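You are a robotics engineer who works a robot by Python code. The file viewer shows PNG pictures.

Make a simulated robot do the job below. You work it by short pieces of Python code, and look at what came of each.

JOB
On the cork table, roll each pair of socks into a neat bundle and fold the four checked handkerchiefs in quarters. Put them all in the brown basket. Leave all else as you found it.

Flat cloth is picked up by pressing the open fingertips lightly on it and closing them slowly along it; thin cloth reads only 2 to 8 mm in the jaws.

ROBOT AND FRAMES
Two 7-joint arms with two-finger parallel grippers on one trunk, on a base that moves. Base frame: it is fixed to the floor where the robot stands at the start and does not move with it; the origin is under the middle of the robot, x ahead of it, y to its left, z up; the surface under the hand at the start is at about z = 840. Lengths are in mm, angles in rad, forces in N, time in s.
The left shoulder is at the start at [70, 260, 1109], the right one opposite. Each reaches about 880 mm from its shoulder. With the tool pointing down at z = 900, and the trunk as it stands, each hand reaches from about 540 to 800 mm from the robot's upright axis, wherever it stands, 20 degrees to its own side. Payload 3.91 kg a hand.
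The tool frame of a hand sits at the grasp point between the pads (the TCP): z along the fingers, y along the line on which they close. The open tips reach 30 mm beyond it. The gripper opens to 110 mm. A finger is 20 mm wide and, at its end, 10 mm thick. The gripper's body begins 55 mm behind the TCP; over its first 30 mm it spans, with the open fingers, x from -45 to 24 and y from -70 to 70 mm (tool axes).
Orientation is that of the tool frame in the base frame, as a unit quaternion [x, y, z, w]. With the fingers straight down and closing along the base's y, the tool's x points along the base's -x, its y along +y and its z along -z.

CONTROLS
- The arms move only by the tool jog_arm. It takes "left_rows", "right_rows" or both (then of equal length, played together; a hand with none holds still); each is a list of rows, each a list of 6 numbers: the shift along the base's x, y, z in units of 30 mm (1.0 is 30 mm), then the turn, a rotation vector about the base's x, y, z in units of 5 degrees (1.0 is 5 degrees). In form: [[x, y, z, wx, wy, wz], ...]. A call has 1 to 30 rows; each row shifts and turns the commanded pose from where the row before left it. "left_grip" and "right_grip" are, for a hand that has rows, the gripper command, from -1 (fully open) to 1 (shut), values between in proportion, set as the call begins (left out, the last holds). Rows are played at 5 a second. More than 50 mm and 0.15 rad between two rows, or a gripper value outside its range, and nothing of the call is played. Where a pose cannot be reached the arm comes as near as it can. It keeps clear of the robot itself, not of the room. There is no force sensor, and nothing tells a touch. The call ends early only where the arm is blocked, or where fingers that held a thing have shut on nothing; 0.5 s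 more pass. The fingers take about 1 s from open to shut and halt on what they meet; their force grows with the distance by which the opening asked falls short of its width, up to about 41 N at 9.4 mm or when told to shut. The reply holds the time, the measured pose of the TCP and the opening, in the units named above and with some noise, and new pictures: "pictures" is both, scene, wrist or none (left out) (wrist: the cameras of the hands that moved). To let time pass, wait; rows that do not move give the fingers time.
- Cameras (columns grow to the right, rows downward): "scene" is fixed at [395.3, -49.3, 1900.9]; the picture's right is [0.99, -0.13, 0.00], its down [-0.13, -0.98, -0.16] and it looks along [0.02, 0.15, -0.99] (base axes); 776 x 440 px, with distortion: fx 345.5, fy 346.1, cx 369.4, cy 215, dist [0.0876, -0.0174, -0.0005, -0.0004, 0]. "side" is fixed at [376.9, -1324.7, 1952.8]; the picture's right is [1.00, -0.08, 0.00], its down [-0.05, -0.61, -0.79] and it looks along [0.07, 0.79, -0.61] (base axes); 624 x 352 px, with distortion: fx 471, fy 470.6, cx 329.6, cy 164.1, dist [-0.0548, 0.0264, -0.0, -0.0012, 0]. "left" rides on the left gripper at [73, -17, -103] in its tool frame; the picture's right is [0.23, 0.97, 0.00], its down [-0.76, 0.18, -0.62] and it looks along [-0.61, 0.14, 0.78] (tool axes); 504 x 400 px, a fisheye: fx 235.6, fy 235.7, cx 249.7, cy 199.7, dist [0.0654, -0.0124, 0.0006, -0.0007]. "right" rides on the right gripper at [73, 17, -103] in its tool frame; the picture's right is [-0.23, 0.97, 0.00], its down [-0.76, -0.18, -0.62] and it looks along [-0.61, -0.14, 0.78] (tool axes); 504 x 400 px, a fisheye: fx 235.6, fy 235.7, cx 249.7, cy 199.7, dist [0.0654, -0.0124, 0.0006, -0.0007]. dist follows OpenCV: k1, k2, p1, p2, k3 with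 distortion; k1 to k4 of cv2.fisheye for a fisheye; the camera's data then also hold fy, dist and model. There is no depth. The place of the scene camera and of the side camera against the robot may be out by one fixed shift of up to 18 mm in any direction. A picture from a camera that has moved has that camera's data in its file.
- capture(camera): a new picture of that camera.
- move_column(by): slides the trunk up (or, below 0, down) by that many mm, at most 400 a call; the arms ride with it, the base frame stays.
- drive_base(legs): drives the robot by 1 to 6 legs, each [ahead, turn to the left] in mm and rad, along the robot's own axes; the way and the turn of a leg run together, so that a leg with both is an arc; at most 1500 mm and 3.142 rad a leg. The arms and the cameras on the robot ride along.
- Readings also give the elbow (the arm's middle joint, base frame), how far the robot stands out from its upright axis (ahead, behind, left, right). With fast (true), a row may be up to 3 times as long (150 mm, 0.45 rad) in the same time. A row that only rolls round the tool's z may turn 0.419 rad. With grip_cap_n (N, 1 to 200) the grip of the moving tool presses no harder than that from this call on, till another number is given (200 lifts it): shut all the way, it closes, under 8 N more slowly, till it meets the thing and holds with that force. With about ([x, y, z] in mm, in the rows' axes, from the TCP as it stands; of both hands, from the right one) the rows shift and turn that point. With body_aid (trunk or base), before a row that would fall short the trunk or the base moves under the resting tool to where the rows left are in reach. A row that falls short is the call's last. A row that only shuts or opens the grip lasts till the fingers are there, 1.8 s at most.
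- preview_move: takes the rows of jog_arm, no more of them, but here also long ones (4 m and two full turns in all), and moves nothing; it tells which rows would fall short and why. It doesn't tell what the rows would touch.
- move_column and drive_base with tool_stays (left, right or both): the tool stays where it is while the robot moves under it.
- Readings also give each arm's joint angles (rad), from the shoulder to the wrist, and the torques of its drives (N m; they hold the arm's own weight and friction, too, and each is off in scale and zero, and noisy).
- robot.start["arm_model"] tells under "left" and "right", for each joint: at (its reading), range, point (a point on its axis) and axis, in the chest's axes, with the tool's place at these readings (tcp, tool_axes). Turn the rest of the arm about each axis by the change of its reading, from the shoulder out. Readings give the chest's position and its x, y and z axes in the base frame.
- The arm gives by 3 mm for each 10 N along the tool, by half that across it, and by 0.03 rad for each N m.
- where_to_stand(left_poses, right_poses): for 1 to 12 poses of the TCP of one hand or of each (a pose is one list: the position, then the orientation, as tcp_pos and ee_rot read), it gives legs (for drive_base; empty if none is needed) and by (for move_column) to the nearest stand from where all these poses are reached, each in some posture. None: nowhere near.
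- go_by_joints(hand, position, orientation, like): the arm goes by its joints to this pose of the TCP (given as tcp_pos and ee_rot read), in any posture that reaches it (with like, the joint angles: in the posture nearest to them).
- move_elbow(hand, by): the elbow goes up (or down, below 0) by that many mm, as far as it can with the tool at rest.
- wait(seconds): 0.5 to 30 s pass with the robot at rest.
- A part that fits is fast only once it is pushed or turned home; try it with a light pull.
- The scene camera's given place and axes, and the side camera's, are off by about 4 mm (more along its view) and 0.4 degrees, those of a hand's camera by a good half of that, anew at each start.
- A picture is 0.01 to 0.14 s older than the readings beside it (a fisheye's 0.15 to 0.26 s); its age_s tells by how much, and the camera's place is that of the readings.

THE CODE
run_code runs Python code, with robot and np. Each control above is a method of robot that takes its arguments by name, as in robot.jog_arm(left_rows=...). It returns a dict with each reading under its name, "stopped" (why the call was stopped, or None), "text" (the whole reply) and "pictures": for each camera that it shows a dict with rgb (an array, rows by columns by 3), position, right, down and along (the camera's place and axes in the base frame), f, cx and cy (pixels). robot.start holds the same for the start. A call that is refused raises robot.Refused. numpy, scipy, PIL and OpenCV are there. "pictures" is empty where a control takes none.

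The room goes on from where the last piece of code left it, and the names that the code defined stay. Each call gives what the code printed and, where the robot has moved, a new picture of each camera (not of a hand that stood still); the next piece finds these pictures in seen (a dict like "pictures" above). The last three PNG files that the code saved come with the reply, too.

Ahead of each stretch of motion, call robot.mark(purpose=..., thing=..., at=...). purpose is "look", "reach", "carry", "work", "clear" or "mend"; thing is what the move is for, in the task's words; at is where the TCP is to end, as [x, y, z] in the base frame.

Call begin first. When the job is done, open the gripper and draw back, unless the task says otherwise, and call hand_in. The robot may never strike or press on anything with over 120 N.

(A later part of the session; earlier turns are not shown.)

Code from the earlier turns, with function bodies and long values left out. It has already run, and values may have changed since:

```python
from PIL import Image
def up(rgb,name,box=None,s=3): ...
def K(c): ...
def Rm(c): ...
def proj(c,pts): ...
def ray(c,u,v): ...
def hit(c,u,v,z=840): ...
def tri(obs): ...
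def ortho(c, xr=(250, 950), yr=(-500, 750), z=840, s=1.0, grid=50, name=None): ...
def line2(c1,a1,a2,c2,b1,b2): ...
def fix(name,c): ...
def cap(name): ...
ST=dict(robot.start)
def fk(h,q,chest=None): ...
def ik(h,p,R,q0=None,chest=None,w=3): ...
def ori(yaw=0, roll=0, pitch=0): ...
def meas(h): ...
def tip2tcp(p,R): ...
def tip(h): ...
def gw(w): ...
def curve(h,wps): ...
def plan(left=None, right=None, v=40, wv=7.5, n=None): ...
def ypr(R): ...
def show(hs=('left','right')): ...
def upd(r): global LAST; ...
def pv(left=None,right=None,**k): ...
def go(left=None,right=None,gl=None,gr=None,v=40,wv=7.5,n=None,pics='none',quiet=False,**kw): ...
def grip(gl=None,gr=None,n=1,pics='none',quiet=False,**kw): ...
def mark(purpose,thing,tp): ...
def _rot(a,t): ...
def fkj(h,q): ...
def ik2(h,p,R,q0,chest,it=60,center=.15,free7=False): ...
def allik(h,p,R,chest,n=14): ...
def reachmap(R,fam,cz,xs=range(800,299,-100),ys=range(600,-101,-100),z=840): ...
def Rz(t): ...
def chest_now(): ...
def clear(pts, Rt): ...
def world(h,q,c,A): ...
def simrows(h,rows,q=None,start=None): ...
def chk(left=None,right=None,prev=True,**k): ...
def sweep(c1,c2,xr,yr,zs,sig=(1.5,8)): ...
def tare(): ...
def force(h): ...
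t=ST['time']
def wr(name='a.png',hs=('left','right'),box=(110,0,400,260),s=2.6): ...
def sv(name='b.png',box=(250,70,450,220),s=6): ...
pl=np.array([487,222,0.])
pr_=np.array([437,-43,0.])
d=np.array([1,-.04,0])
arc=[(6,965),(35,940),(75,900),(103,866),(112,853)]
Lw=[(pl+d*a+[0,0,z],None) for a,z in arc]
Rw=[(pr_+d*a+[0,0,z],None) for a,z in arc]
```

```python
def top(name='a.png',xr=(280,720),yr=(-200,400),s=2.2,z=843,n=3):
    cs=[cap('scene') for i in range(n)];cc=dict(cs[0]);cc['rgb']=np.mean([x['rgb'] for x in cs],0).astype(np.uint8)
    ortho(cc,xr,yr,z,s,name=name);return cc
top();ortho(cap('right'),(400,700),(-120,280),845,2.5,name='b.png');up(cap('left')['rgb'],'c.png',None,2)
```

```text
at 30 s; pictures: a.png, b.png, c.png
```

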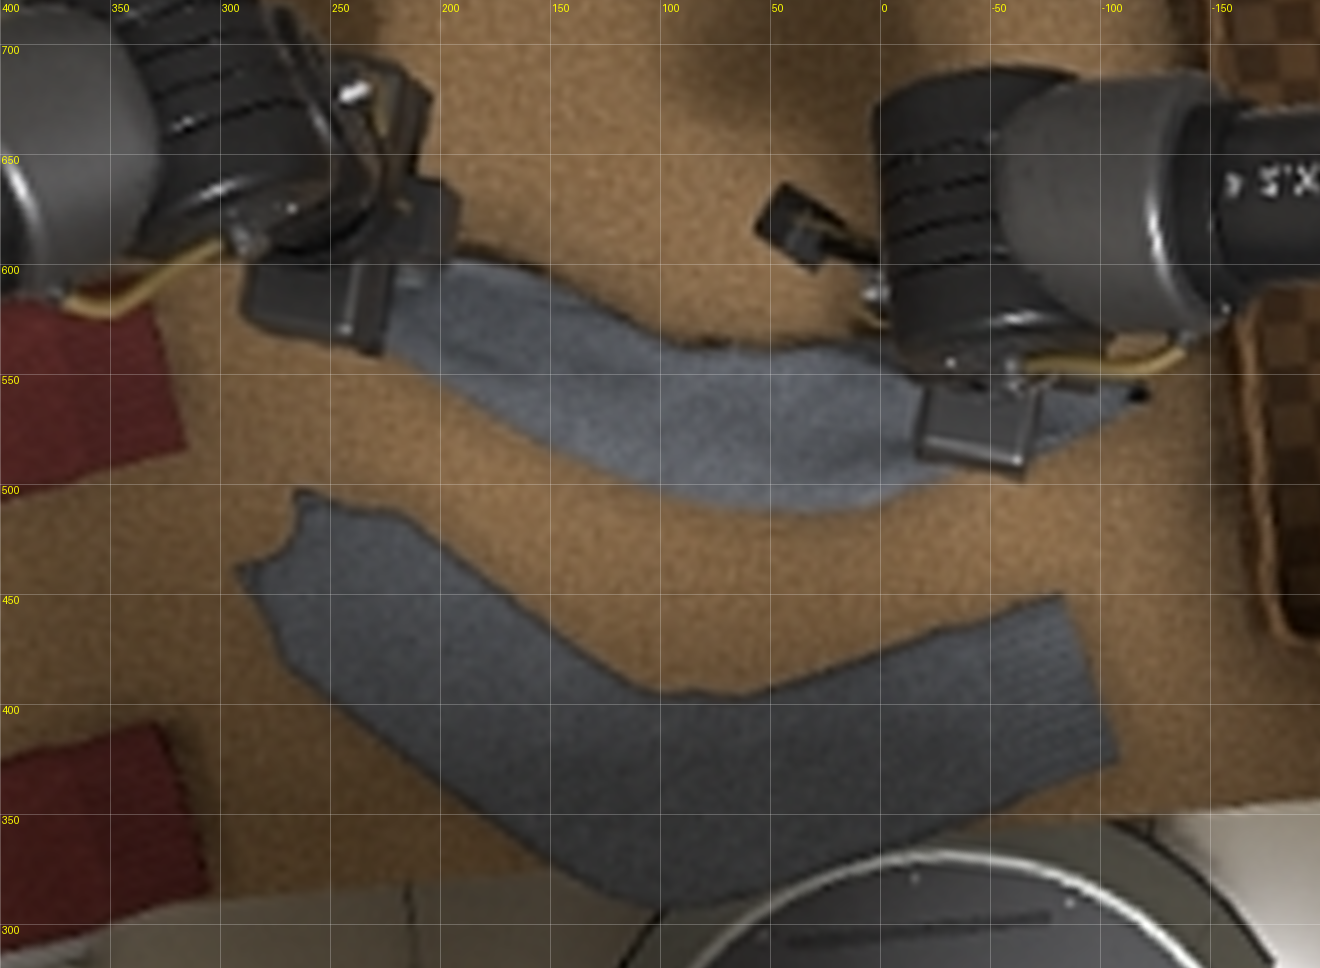

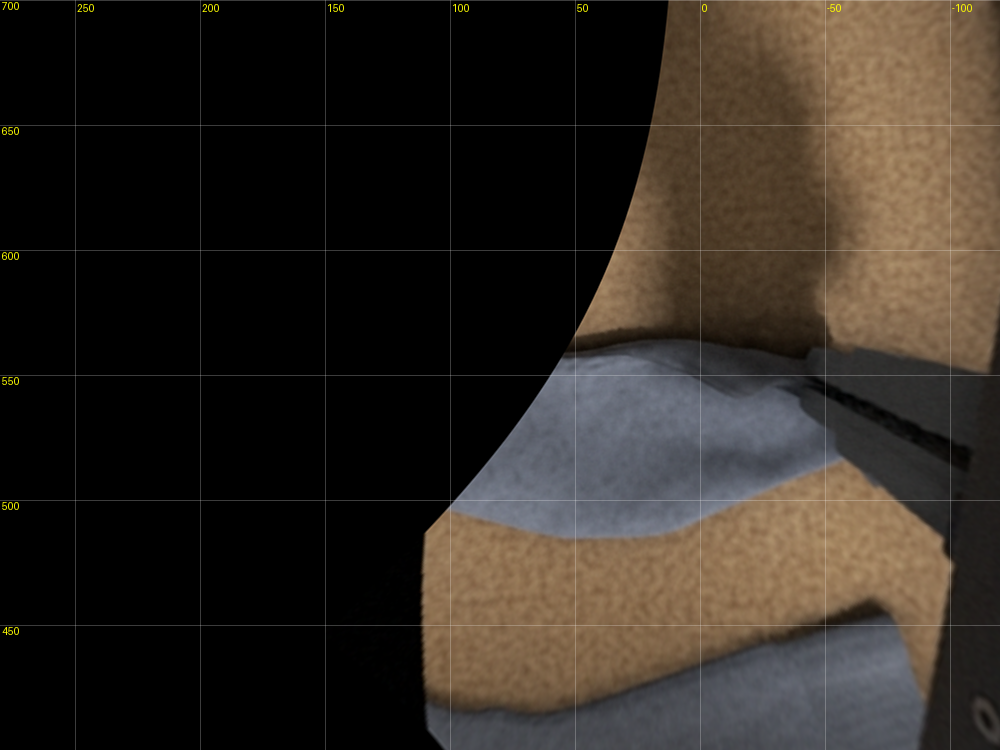

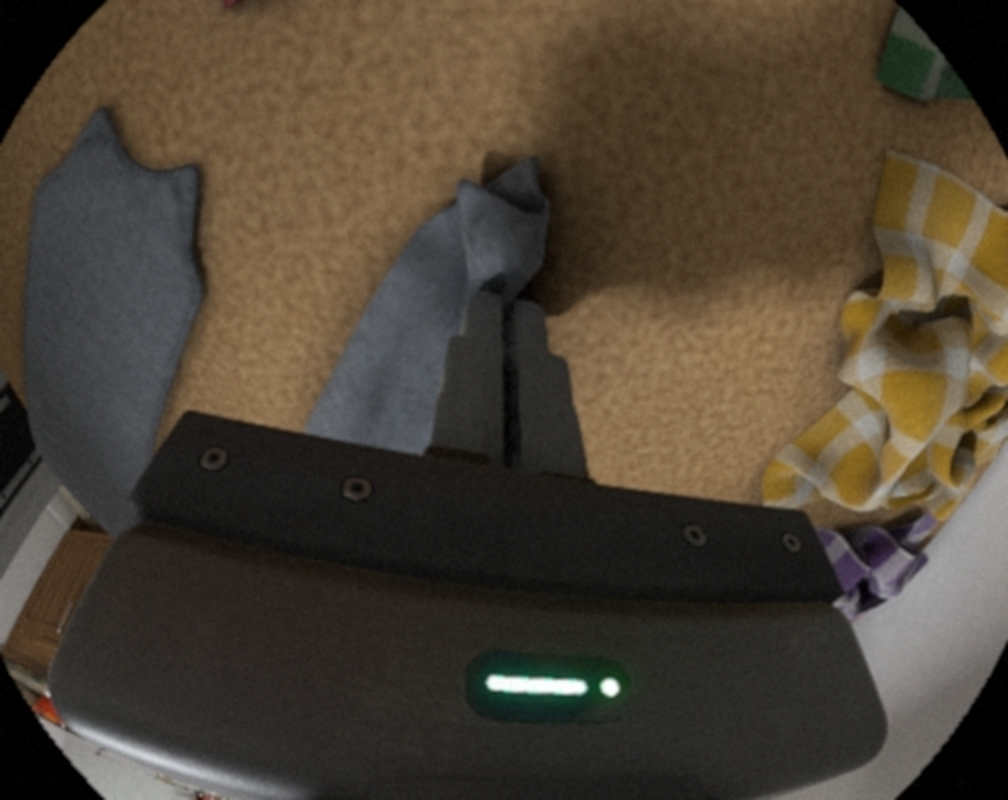

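```python
arc=[(80,885),(20,935),(-25,962),(-12,950),(18,940),(52,920),(88,886),(112,856)]
Lw=[(pl+d*a+[0,0,z],None) for a,z in arc];Rw=[(pr_+d*a+[0,0,z],None) for a,z in arc]
if chk(left=Lw,right=Rw,v=22):
    mark('mend','grey sock',(599,217,856))
    go(left=Lw,right=Rw,v=22)
top();
```

```text
sim left 18 rows err 0 margin 0.28 shelf 40 wall 193 q [ 1.68  0.28 -2.17  1.54 -1.    0.12  0.96] elb [ 470.  375. 1273.]
 sim right 18 rows err 0 margin 0.19 shelf 54 wall 633 q [ 1.68  0.14 -2.13  1.76 -1.02  0.01 -1.25] elb [ 543. -247. 1276.]
left tip [598.9 217.1 855.9] cmd [599.  217.5 856. ] ypr [-1.008e+02  1.000e-01 -2.000e-01] w 2.2 q [ 1.68  0.28 -2.17  1.54 -1.    0.12  0.97] elb [470.0, 374.0, 1273.0] tq [25.29, 0.92, 6.88, -0.16, 0.1, -0.23, 0.02]
right tip [549.2 -47.6 855.7] cmd [549.  -47.5 856. ] ypr [-1.009e+02 -2.000e-01 -1.000e-01] w 3.2 q [ 1.65  0.16 -2.07  1.76 -1.07 -0.01 -1.27] elb [544.0, -254.0, 1264.0] tq [18.04, 1.74, 2.7, -0.59, -0.24, 0.06, 0.11]
at 34 s; pictures: scene, left, side, a.png
```

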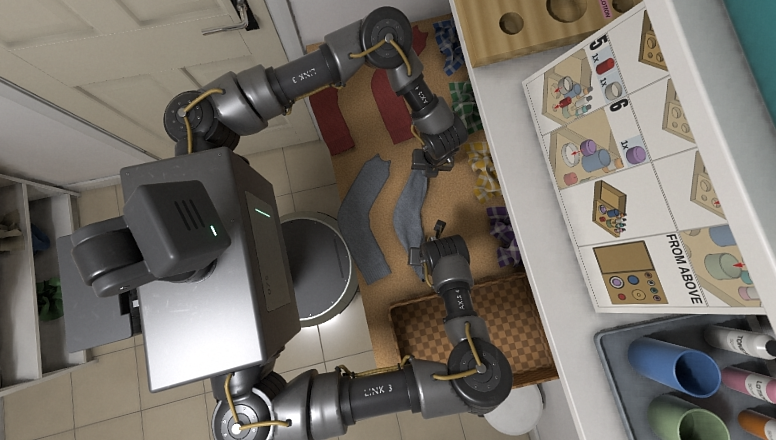

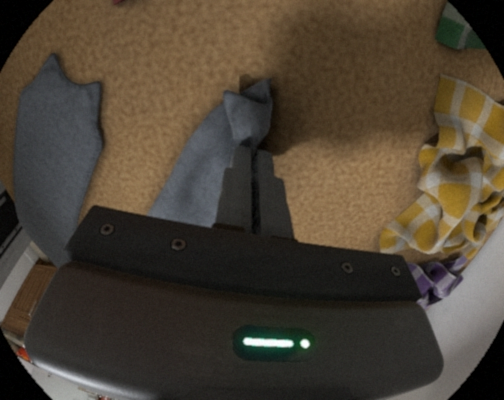

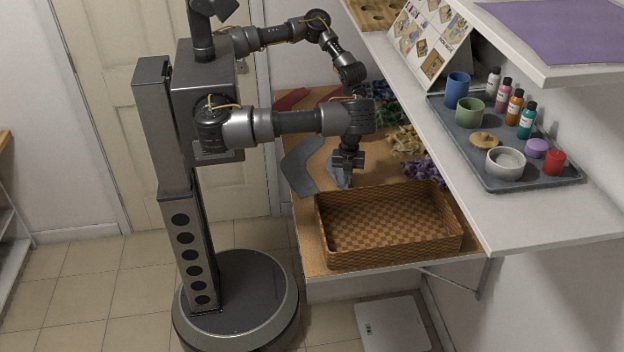

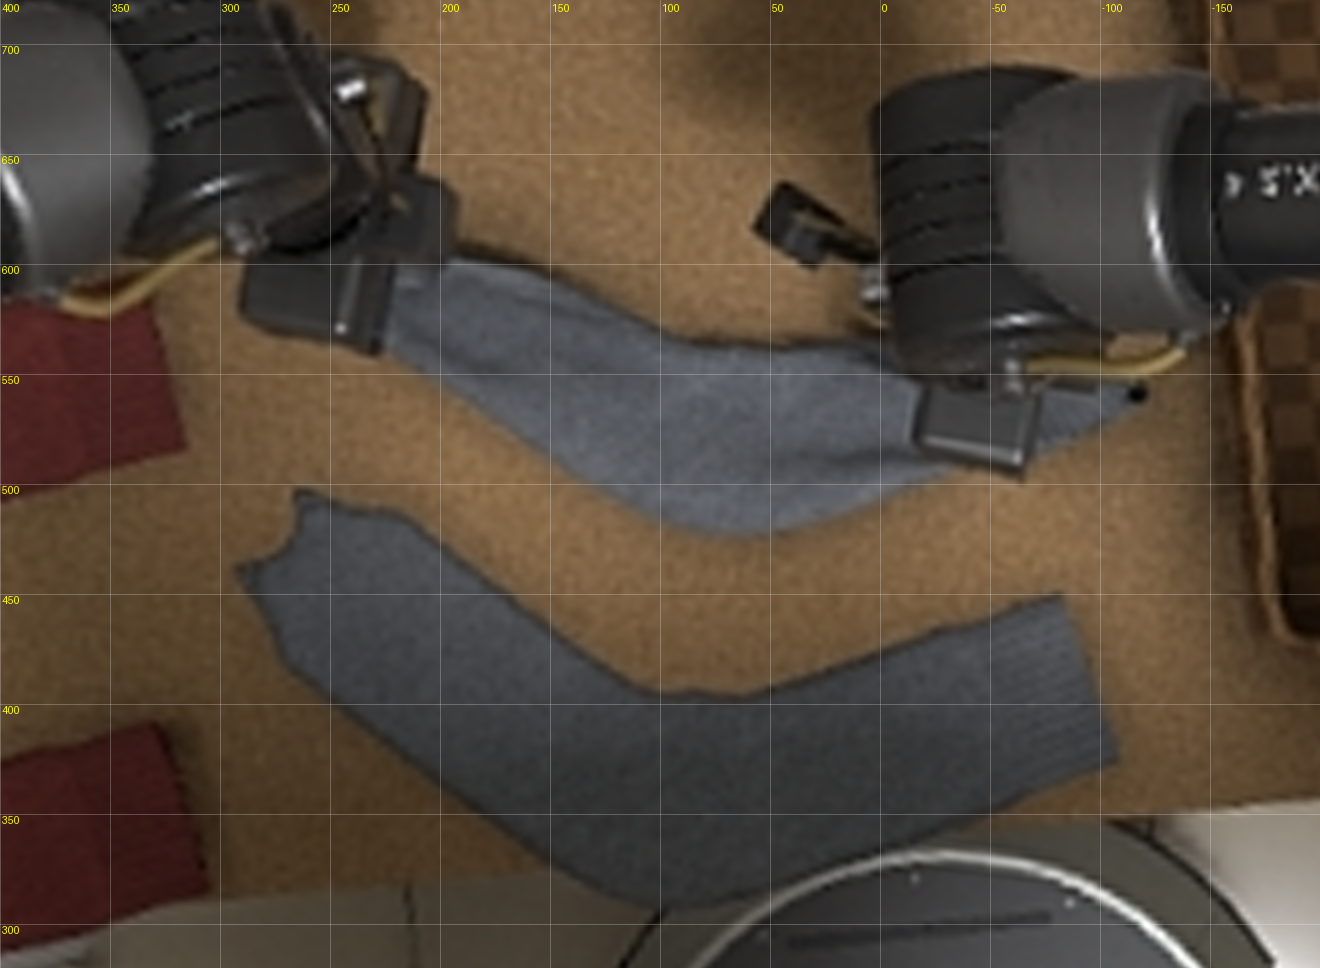

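```python
mark('clear','grey sock',(615,215,875))
grip(gl=18,gr=18,quiet=True)
Lw=[((618,216,862),None),((605,218,890),None),((520,228,905),None),((466,230,885),None)]
Rw=[((568,-48,862),None),((560,-48,892),None),((480,-46,905),None),((411,-44,885),None)]
if chk(left=Lw,right=Rw):
    mark('reach','second grey sock',(464,230,842))
    go(left=Lw,right=Rw,gl=34,gr=34)
top();
```

```text
sim left 7 rows err 0 margin 0.38 shelf 21 wall 194 q [ 1.75  0.45 -2.13  2.14 -1.07 -0.11  1.31] elb [ 443.  433. 1295.]
 sim right 7 rows err 0 margin 0.28 shelf 54 wall 634 q [ 1.7   0.04 -2.03  2.24 -1.13 -0.17 -0.72] elb [ 539. -210. 1284.]
left tip [465.6 229.5 884.7] cmd [466. 230. 885.] ypr [-1.008e+02  2.000e-01 -1.000e-01] w 34.2 q [ 1.76  0.44 -2.15  2.14 -1.05 -0.12  1.33] elb [444.0, 429.0, 1300.0] tq [20.81, 0.69, 6.52, 0.6, 0.01, -0.07, 0.0]
right tip [410.8 -44.3 884.7] cmd [411. -44. 885.] ypr [-1.009e+02 -1.000e-01 -1.000e-01] w 34.2 q [ 1.68  0.05 -2.    2.24 -1.16 -0.17 -0.72] elb [540.0, -214.0, 1277.0] tq [14.67, 1.64, 2.57, 0.32, -0.32, 0.2, -0.03]
at 37 s; pictures: scene, right, left, side, a.png
```

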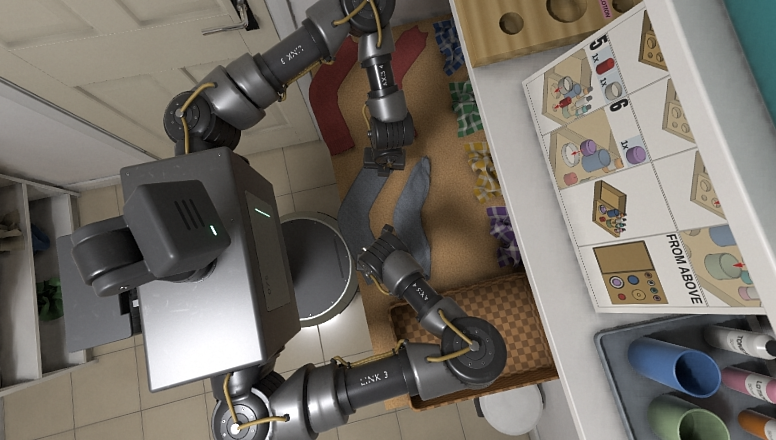

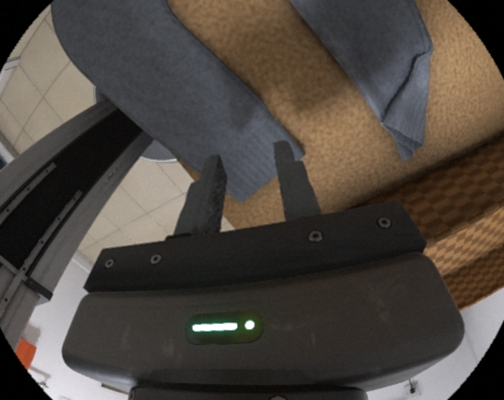

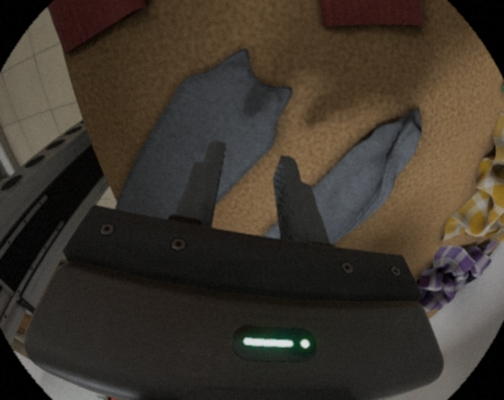

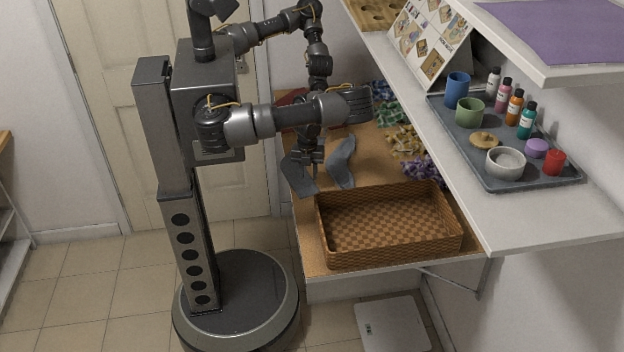

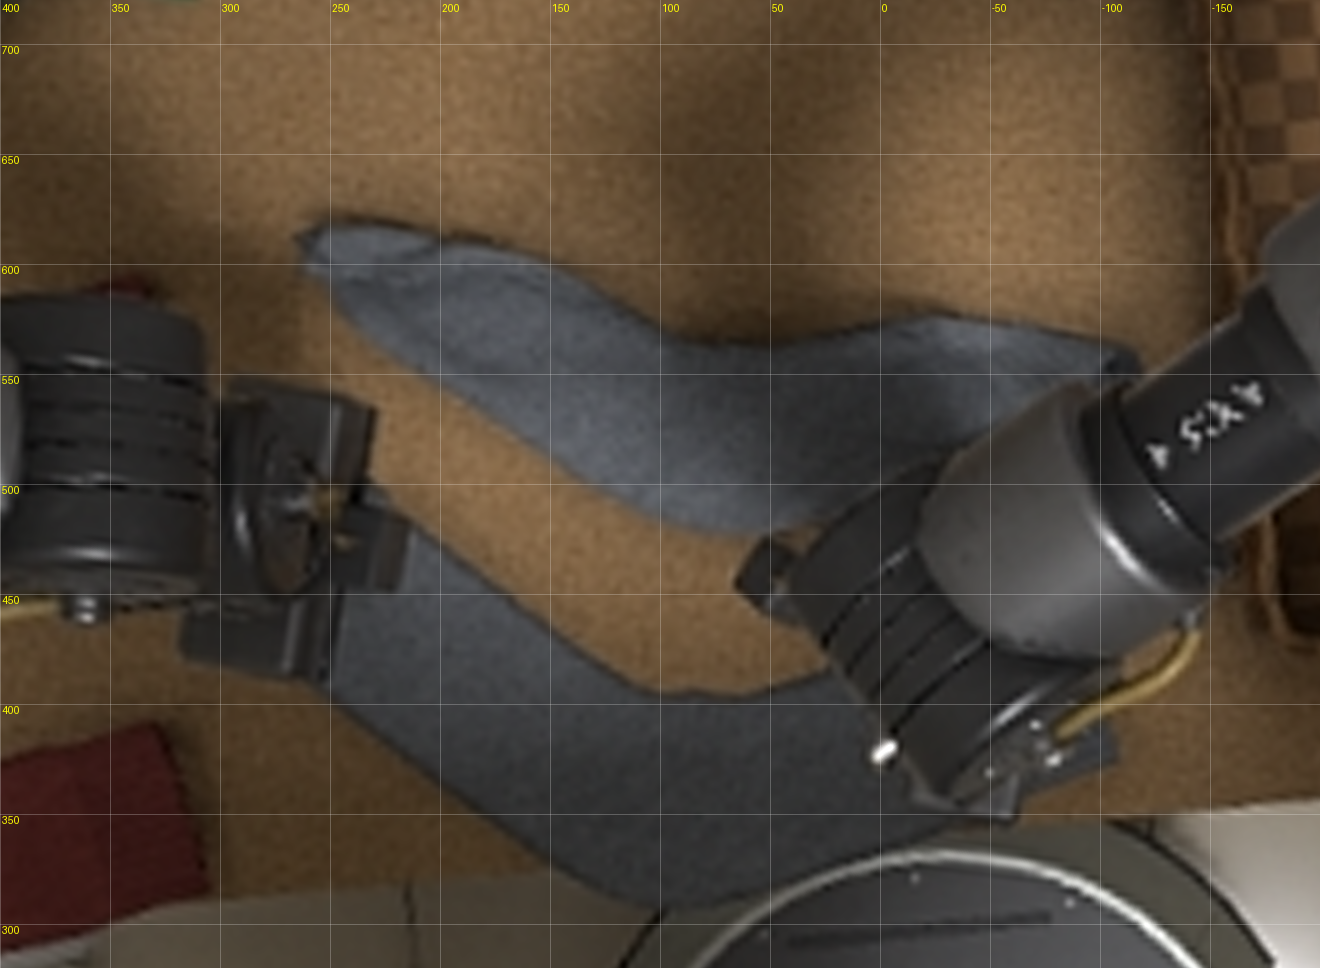

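```python
def avg(name,n=3):
    cs=[cap(name) for i in range(n)];cc=dict(cs[0]);cc['rgb']=np.mean([x['rgb'] for x in cs],0).astype(np.uint8);return cc
def bright(im,g=1.5): return np.clip(im.astype(float)*g,0,255).astype(np.uint8)
cl=avg('left');cr=avg('right')
Image.fromarray(bright(ortho(cl,(500,660),(100,300),846,5,grid=20),1.5)).save('a.png')
Image.fromarray(bright(ortho(cr,(470,620),(-140,60),846,5,grid=20),1.5)).save('b.png')
```

```text
at 37 s; pictures: a.png, b.png
```

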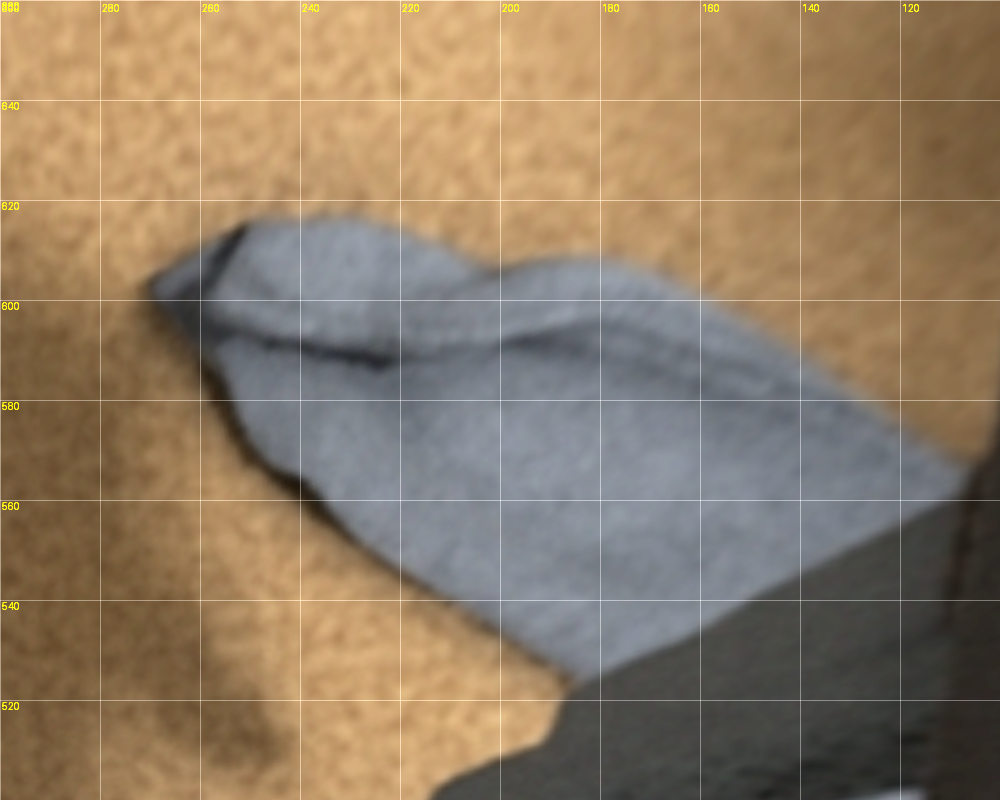

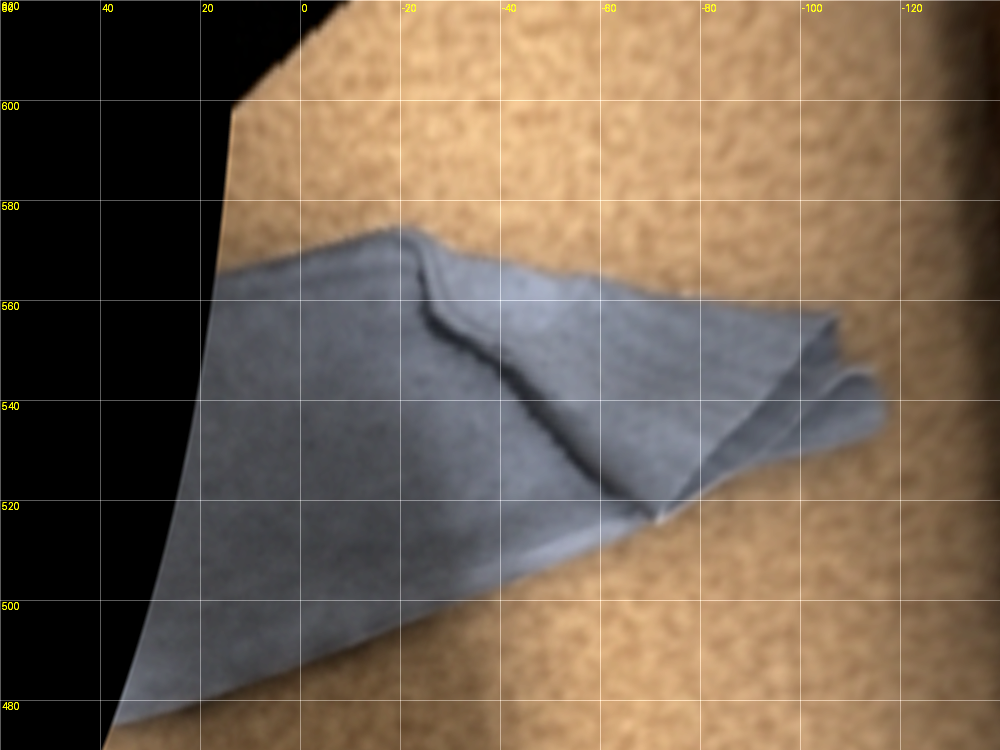

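```python
mark('reach','second grey sock',(467,228,842))
go(left=[((467,228,850),None),((467,228,839.5),None)],right=[((415,-44,850),None),((415,-44,839.5),None)],gl=30,gr=30,v=20)
t=ST['time']
grip(gl=0,gr=0,grip_cap_n=15)
print(ST['time']-t)
wr()
```

```text
left tip [466.9 227.8 841.7] cmd [467.  228.  839.5] ypr [-1.008e+02  1.000e-01 -2.000e-01] w 30.1 q [ 1.66  0.42 -2.18  2.06 -1.02 -0.19  1.26] elb [450.0, 424.0, 1262.0] tq [17.85, -0.33, 5.15, 1.54, 0.31, -0.05, 0.02]
right tip [414.8 -44.1 842.1] cmd [415.  -44.  839.5] ypr [-100.9   -0.    -0.2] w 30.1 q [ 1.58  0.06 -2.06  2.14 -1.14 -0.25 -0.82] elb [541.0, -215.0, 1237.0] tq [13.69, 1.35, 1.17, 0.95, -0.14, 0.06, 0.05]
left tip [465.7 227.5 841.8] cmd [467.  228.  839.5] ypr [-100.9    0.    -0. ] w 2.2 q [ 1.66  0.42 -2.18  2.06 -1.02 -0.18  1.26] elb [450.0, 425.0, 1262.0] tq [19.87, 0.25, 5.96, 0.27, 0.35, -0.68, 0.02]
right tip [414.2 -43.5 842. ] cmd [415.  -44.  839.5] ypr [-101.    -0.2   -0.5] w 3.1 q [ 1.58  0.06 -2.06  2.15 -1.14 -0.26 -0.82] elb [541.0, -217.0, 1236.0] tq [13.39, 1.92, 1.14, 0.43, -0.72, 0.0, -0.01]
2.5
at 41 s; pictures: scene, right, left, side, a.png
```

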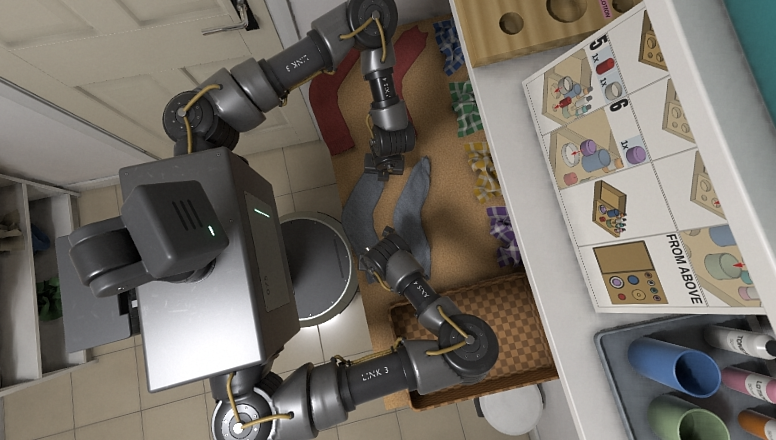

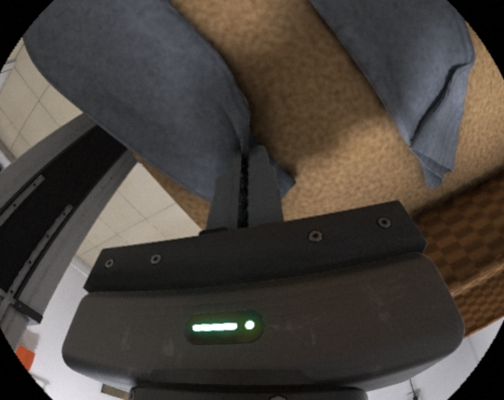

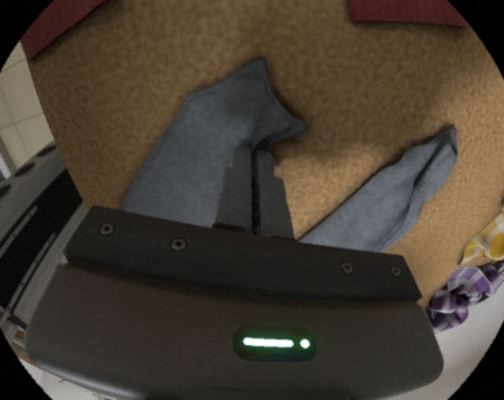

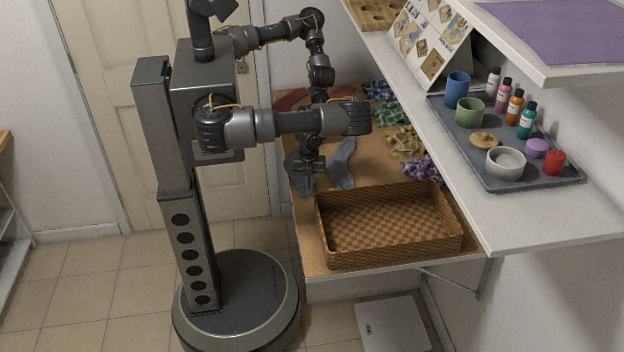

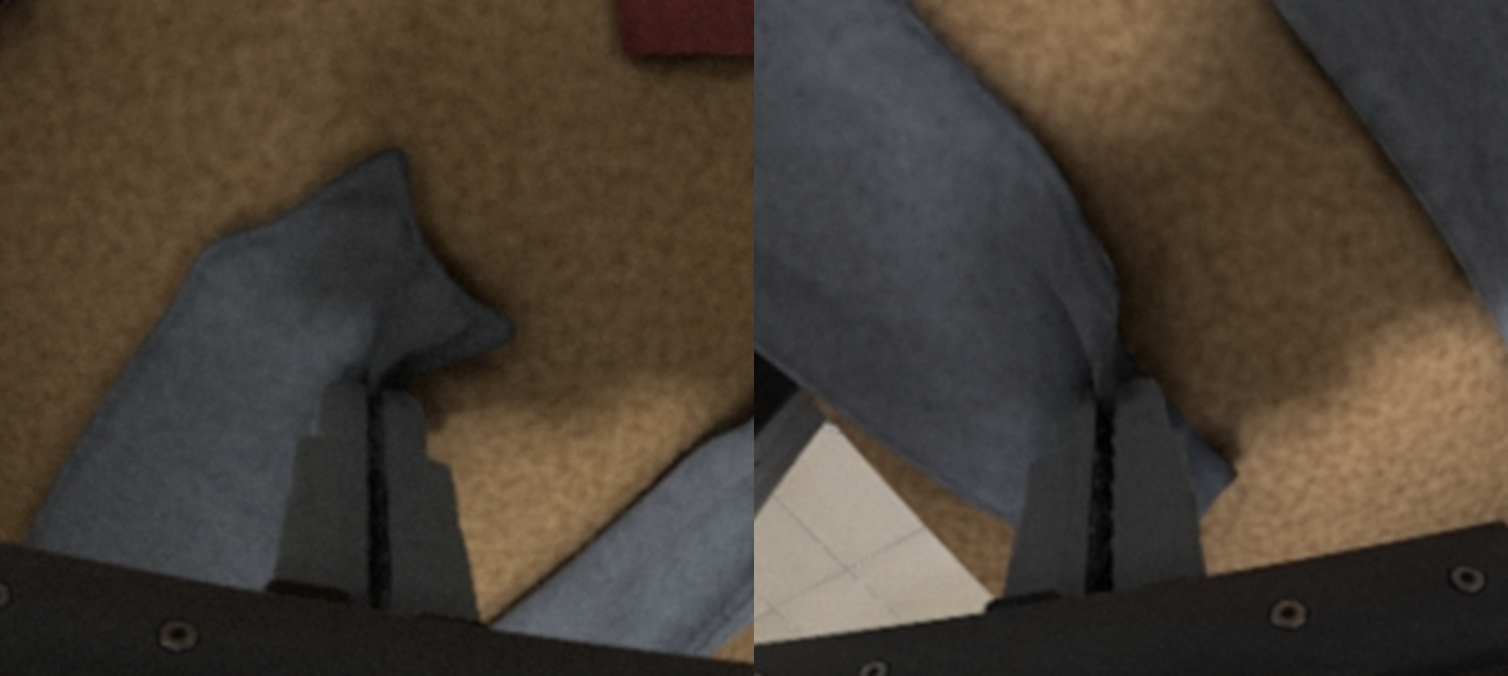

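```python
Lw=[((480,226,875),None),((520,220,897),None),((575,211,888),None),((606,206,862),None)]
Rw=[((430,-46,875),None),((475,-52,897),None),((535,-60,890),None),((568,-65,862),None)]
if chk(left=Lw,right=Rw,v=25):
    mark('carry','second grey sock',(610,206,855))
    go(left=Lw,right=Rw,v=25)
top();wr('b.png',box=(60,0,444,260),s=2)
```

```text
sim left 9 rows err 0 margin 0.40 shelf 37 wall 201 q [ 1.68  0.25 -2.15  1.5  -1.03  0.14  0.96] elb [ 472.  364. 1273.]
 sim right 9 rows err 0 margin 0.32 shelf 54 wall 636 q [ 1.68  0.19 -2.11  1.73 -1.05  0.03 -1.33] elb [ 542. -268. 1275.]
left tip [605.9 205.4 862.1] cmd [606. 206. 862.] ypr [-100.9    0.    -0. ] w 2.1 q [ 1.68  0.25 -2.15  1.51 -1.02  0.14  0.97] elb [473.0, 364.0, 1274.0] tq [26.0, 1.05, 7.21, -0.06, 0.08, -0.21, 0.07]
right tip [568.  -65.5 862. ] cmd [568. -65. 862.] ypr [-1.009e+02  1.000e-01 -3.000e-01] w 3.2 q [ 1.66  0.21 -2.07  1.73 -1.08  0.   -1.34] elb [544.0, -273.0, 1267.0] tq [18.61, 1.17, 2.98, -0.62, -0.34, 0.04, 0.13]
at 43 s; pictures: scene, right, left, side, a.png, b.png
```

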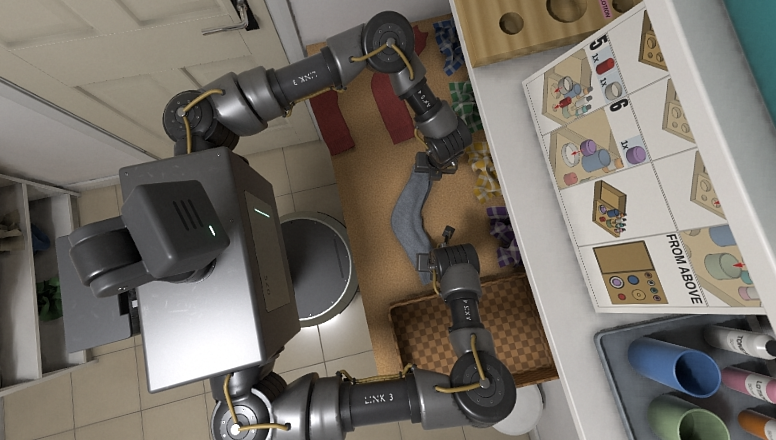

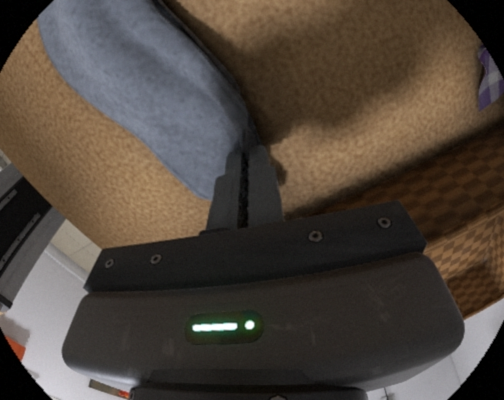

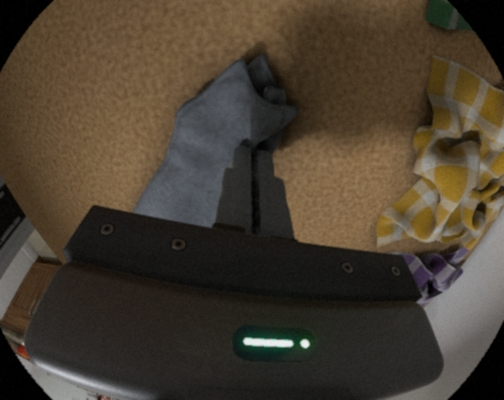

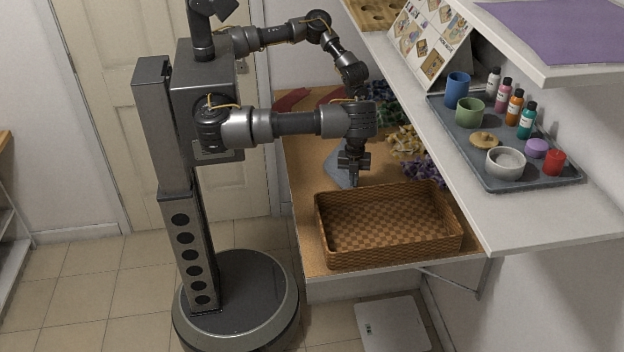

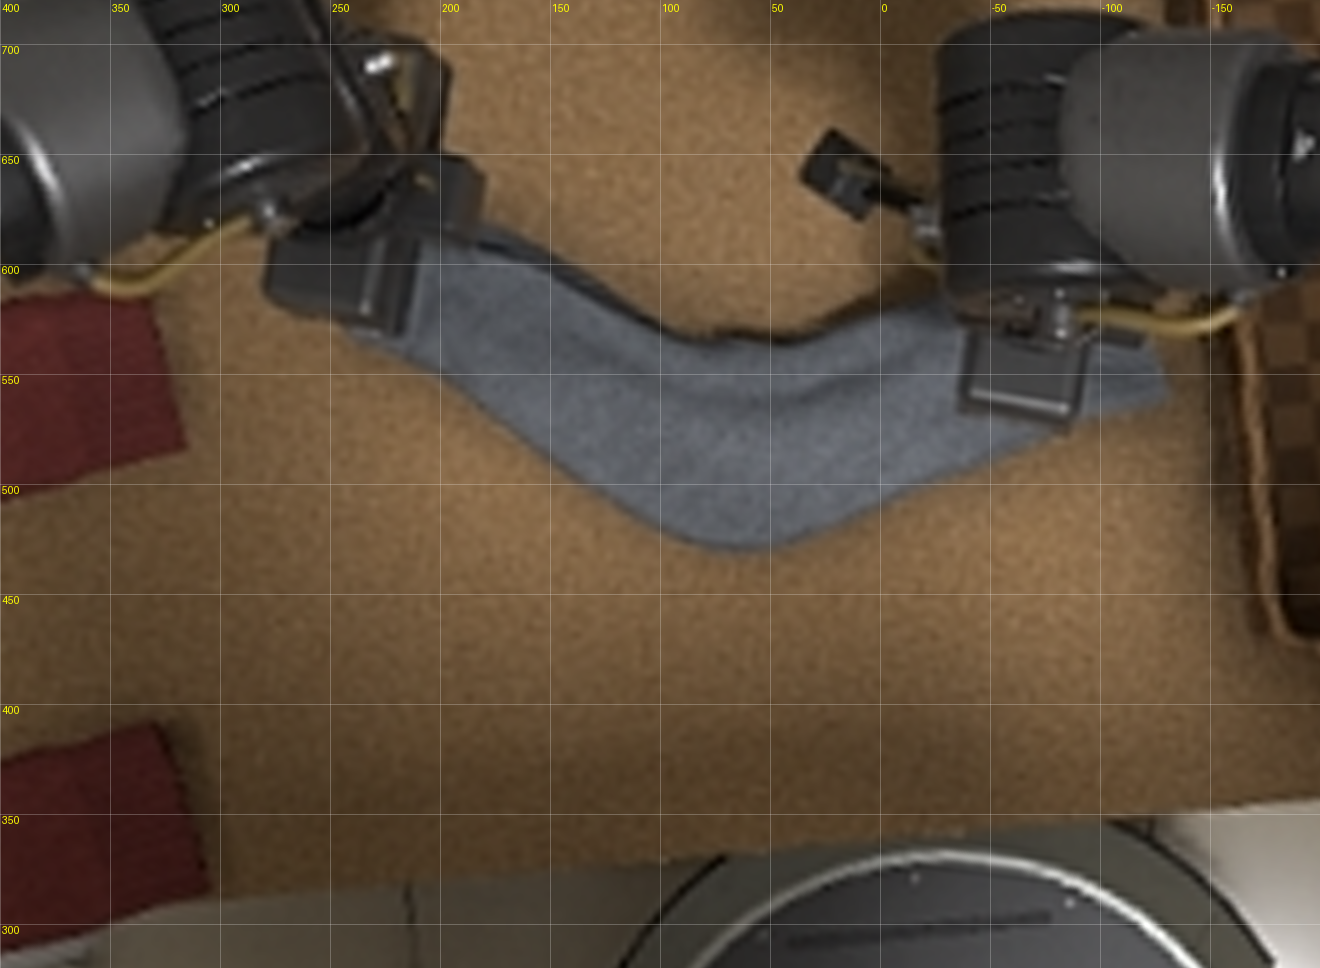

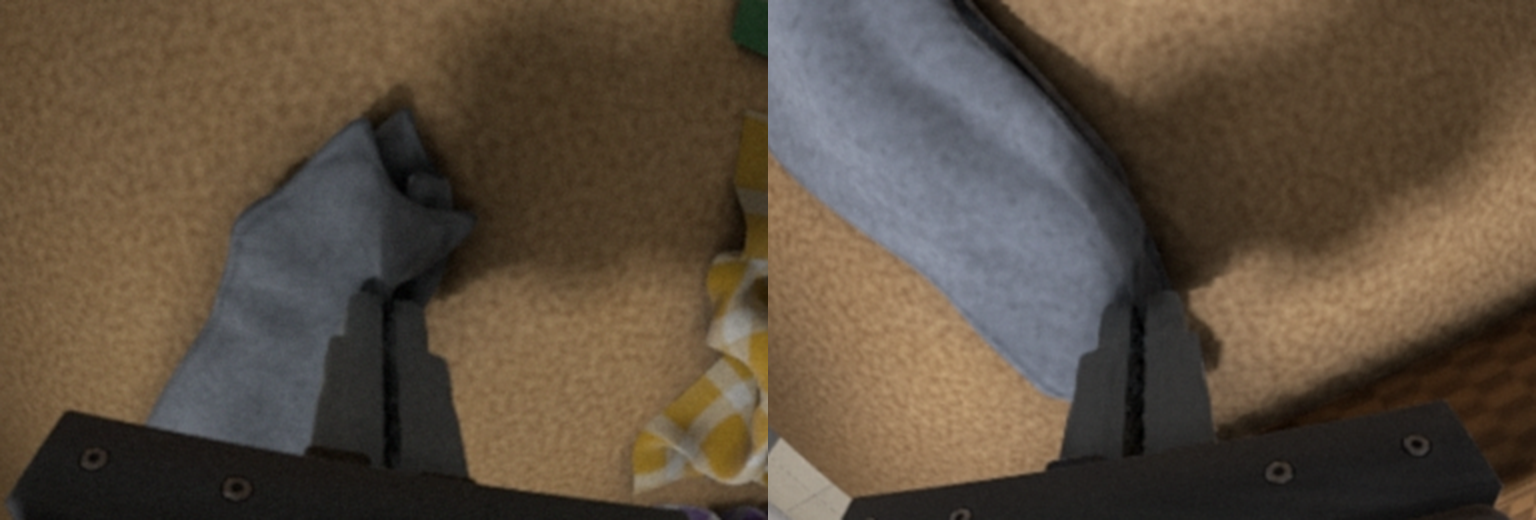

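```python
FAMR={'left':[1.68,.25,-2.15,1.5,-1.02,.14,2.2],'right':[1.66,.2,-2.07,1.73,-1.08,0,-2.6]}
def feas(h,p,R,q0=None,free7=True):
    c,A=chest_now()
    q,e,m,_=ik2(h,A.T@(tip2tcp(p,R)-c),A.T@R,FAMR[h] if q0 is None else q0,np.zeros(3),it=45,center=.4,free7=free7)
    return e,m,clear(*world(h,q,c,A)),q
for h in('left','right'):
  for p,yaw in[((595,240,850),-28),((560,180,860),-28),((535,120,860),-20),((520,50,865),5),((545,-20,870),18)]:
    print(h,p)
    for pit in(0,20,35):
        row=[]
        for ro in(-45,-30,-15,0,15,30,45,55):
            e,m,cl,q=feas(h,p,ori(yaw,ro,pit));row.append('%4.2f/%3d'%(m,cl[0]) if e<3 else '    -   ')
        print('    pitch',pit,' '.join(row))
```

```text
left (595, 240, 850)
    pitch 0 0.39/ 81 0.51/ 61 0.46/ 50 0.40/ 52 0.31/ 65 0.19/ 66 0.04/ 76     -   
    pitch 20 0.77/134 0.72/110 0.65/ 99 0.55/101 0.42/ 99 0.24/ 71 0.03/ 71     -   
    pitch 35 0.91/186 0.81/168 0.67/161 0.56/163 0.50/172 0.37/132     -        -   
left (560, 180, 860)
    pitch 0 0.58/ 87 0.55/ 67 0.49/ 58 0.41/ 65 0.30/ 68 0.17/ 73 0.02/ 94     -   
    pitch 20 0.82/142 0.73/119 0.63/110 0.51/105 0.36/ 74 0.17/ 68 0.00/ 91     -   
    pitch 35 0.76/198 0.62/180 0.50/172 0.42/168 0.39/110 0.10/ 67     -        -   
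left (535, 120, 860)
    pitch 0 0.70/115 0.61/ 88 0.52/ 76 0.41/ 68 0.29/ 71 0.09/ 90     -        -   
    pitch 20 0.71/171 0.60/144 0.52/115 0.45/ 75 0.28/ 68 0.10/ 88     -        -   
    pitch 35 0.56/233 0.46/209 0.39/174 0.37/100 0.20/ 68 0.00/ 96     -        -   
left (520, 50, 865)
    pitch 0 0.66/162 0.65/109 0.53/ 71 0.36/ 68 0.13/ 86     -        -        -   
    pitch 20 0.44/220 0.43/133 0.46/ 69 0.28/ 72 0.07/ 94     -        -        -   
    pitch 35 0.36/290 0.35/181 0.28/ 69 0.11/ 87     -        -        -        -   
left (545, -20, 870)
    pitch 0 0.68/160 0.62/ 92 0.41/ 67 0.18/ 80     -        -        -        -   
    pitch 20 0.52/202 0.52/ 91 0.28/ 72 0.08/ 92     -        -        -        -   
    pitch 35 0.49/190 0.23/ 84 0.07/ 93     -        -        -        -        -   
right (595, 240, 850)
    pitch 0     -        -        -        -        -    0.21/115 0.38/159 0.46/196
    pitch 20     -        -        -        -        -    0.11/159 0.28/200 0.34/207
    pitch 35     -        -        -        -        -    0.07/229 0.16/213 0.17/191
right (560, 180, 860)
    pitch 0     -        -        -        -    0.17/ 79 0.37/ 88 0.54/152 0.63/202
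    pitch 20     -        -        -        -        -    0.16/101 0.41/187 0.46/173
    pitch 35     -        -        -        -        -        -    0.30/217 0.26/165
right (535, 120, 860)
    pitch 0     -        -        -    0.12/ 79 0.34/ 60 0.54/ 82 0.65/155 0.64/207
    pitch 20     -        -        -        -    0.14/ 78 0.31/ 75 0.58/179 0.57/251
    pitch 35     -        -        -        -        -    0.00/103 0.00/110 0.32/113
right (520, 50, 865)
    pitch 0     -        -    0.07/ 88 0.30/ 61 0.53/ 54 0.67/ 84 0.66/141 0.70/177
    pitch 20     -        -    0.01/ 97 0.21/ 68 0.44/ 54 0.46/104 0.46/190 0.49/232
    pitch 35     -        -        -    0.05/ 89 0.24/ 65 0.40/136 0.39/257 0.42/295
right (545, -20, 870)
    pitch 0     -    0.02/ 95 0.25/ 67 0.41/ 54 0.53/ 61 0.66/ 90 0.80/125 0.83/153
    pitch 20     -    0.01/ 97 0.23/ 68 0.39/ 53 0.47/ 72 0.48/131 0.54/184 0.60/211
    pitch 35     -        -    0.12/ 79 0.28/ 55 0.35/ 94 0.36/184 0.42/233 0.48/256
at 43 s; pictures: none, as the robot has not moved
```

```python
FL=np.diag([-1.,-1,1])
def orf(yaw=0,roll=0,pitch=0): return ori(yaw,roll,pitch)@FL
go(left=[((610,205,852),None)],right=[((571,-65,852),None)],n=1,quiet=True)
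mark('clear','grey socks',(600,215,885))
grip(gl=30,gr=30,quiet=True)
Lw=[((609,207,878),None),((596,230,886),ori(-65)),((592,246,880),ori(-28))]
Rw=[((570,-65,880),None),((560,-70,900),ori(-125)),((550,-80,915),ori(-150))]
if chk(left=Lw,right=Rw):
    mark('reach','grey socks',(592,246,845))
    go(left=Lw,right=Rw,gl=46,gr=46)
top();cl=avg('left');Image.fromarray(bright(ortho(cl,(500,680),(120,330),848,5,grid=20),1.3)).save('b.png')
```

```text
sim left 12 rows err 0 margin 0.30 shelf 25 wall 213 q [ 1.65  0.4  -2.    1.59 -1.17  0.06  2.16] elb [ 455.  415. 1266.]
 sim right 12 rows err 0 margin 0.30 shelf 56 wall 669 q [ 1.75  0.27 -2.    1.89 -1.16  0.05 -0.39] elb [ 539. -296. 1304.]
left tip [592.2 246.2 879.6] cmd [592. 246. 880.] ypr [-28.    0.1  -0.1] w 46.1 q [ 1.64  0.4  -1.98  1.59 -1.19  0.06  2.16] elb [454.0, 416.0, 1262.0] tq [24.36, 0.48, 7.6, -0.02, 0.09, -0.26, -0.03]
right tip [550.2 -80.5 914.5] cmd [550. -80. 915.] ypr [-1.5e+02  1.0e-01 -2.0e-01] w 46.2 q [ 1.71  0.29 -1.93  1.89 -1.23  0.03 -0.4 ] elb [540.0, -302.0, 1290.0] tq [17.02, 1.83, 3.11, -0.82, -0.33, 0.18, 0.02]
at 48 s; pictures: scene, right, left, side, a.png, b.png
```

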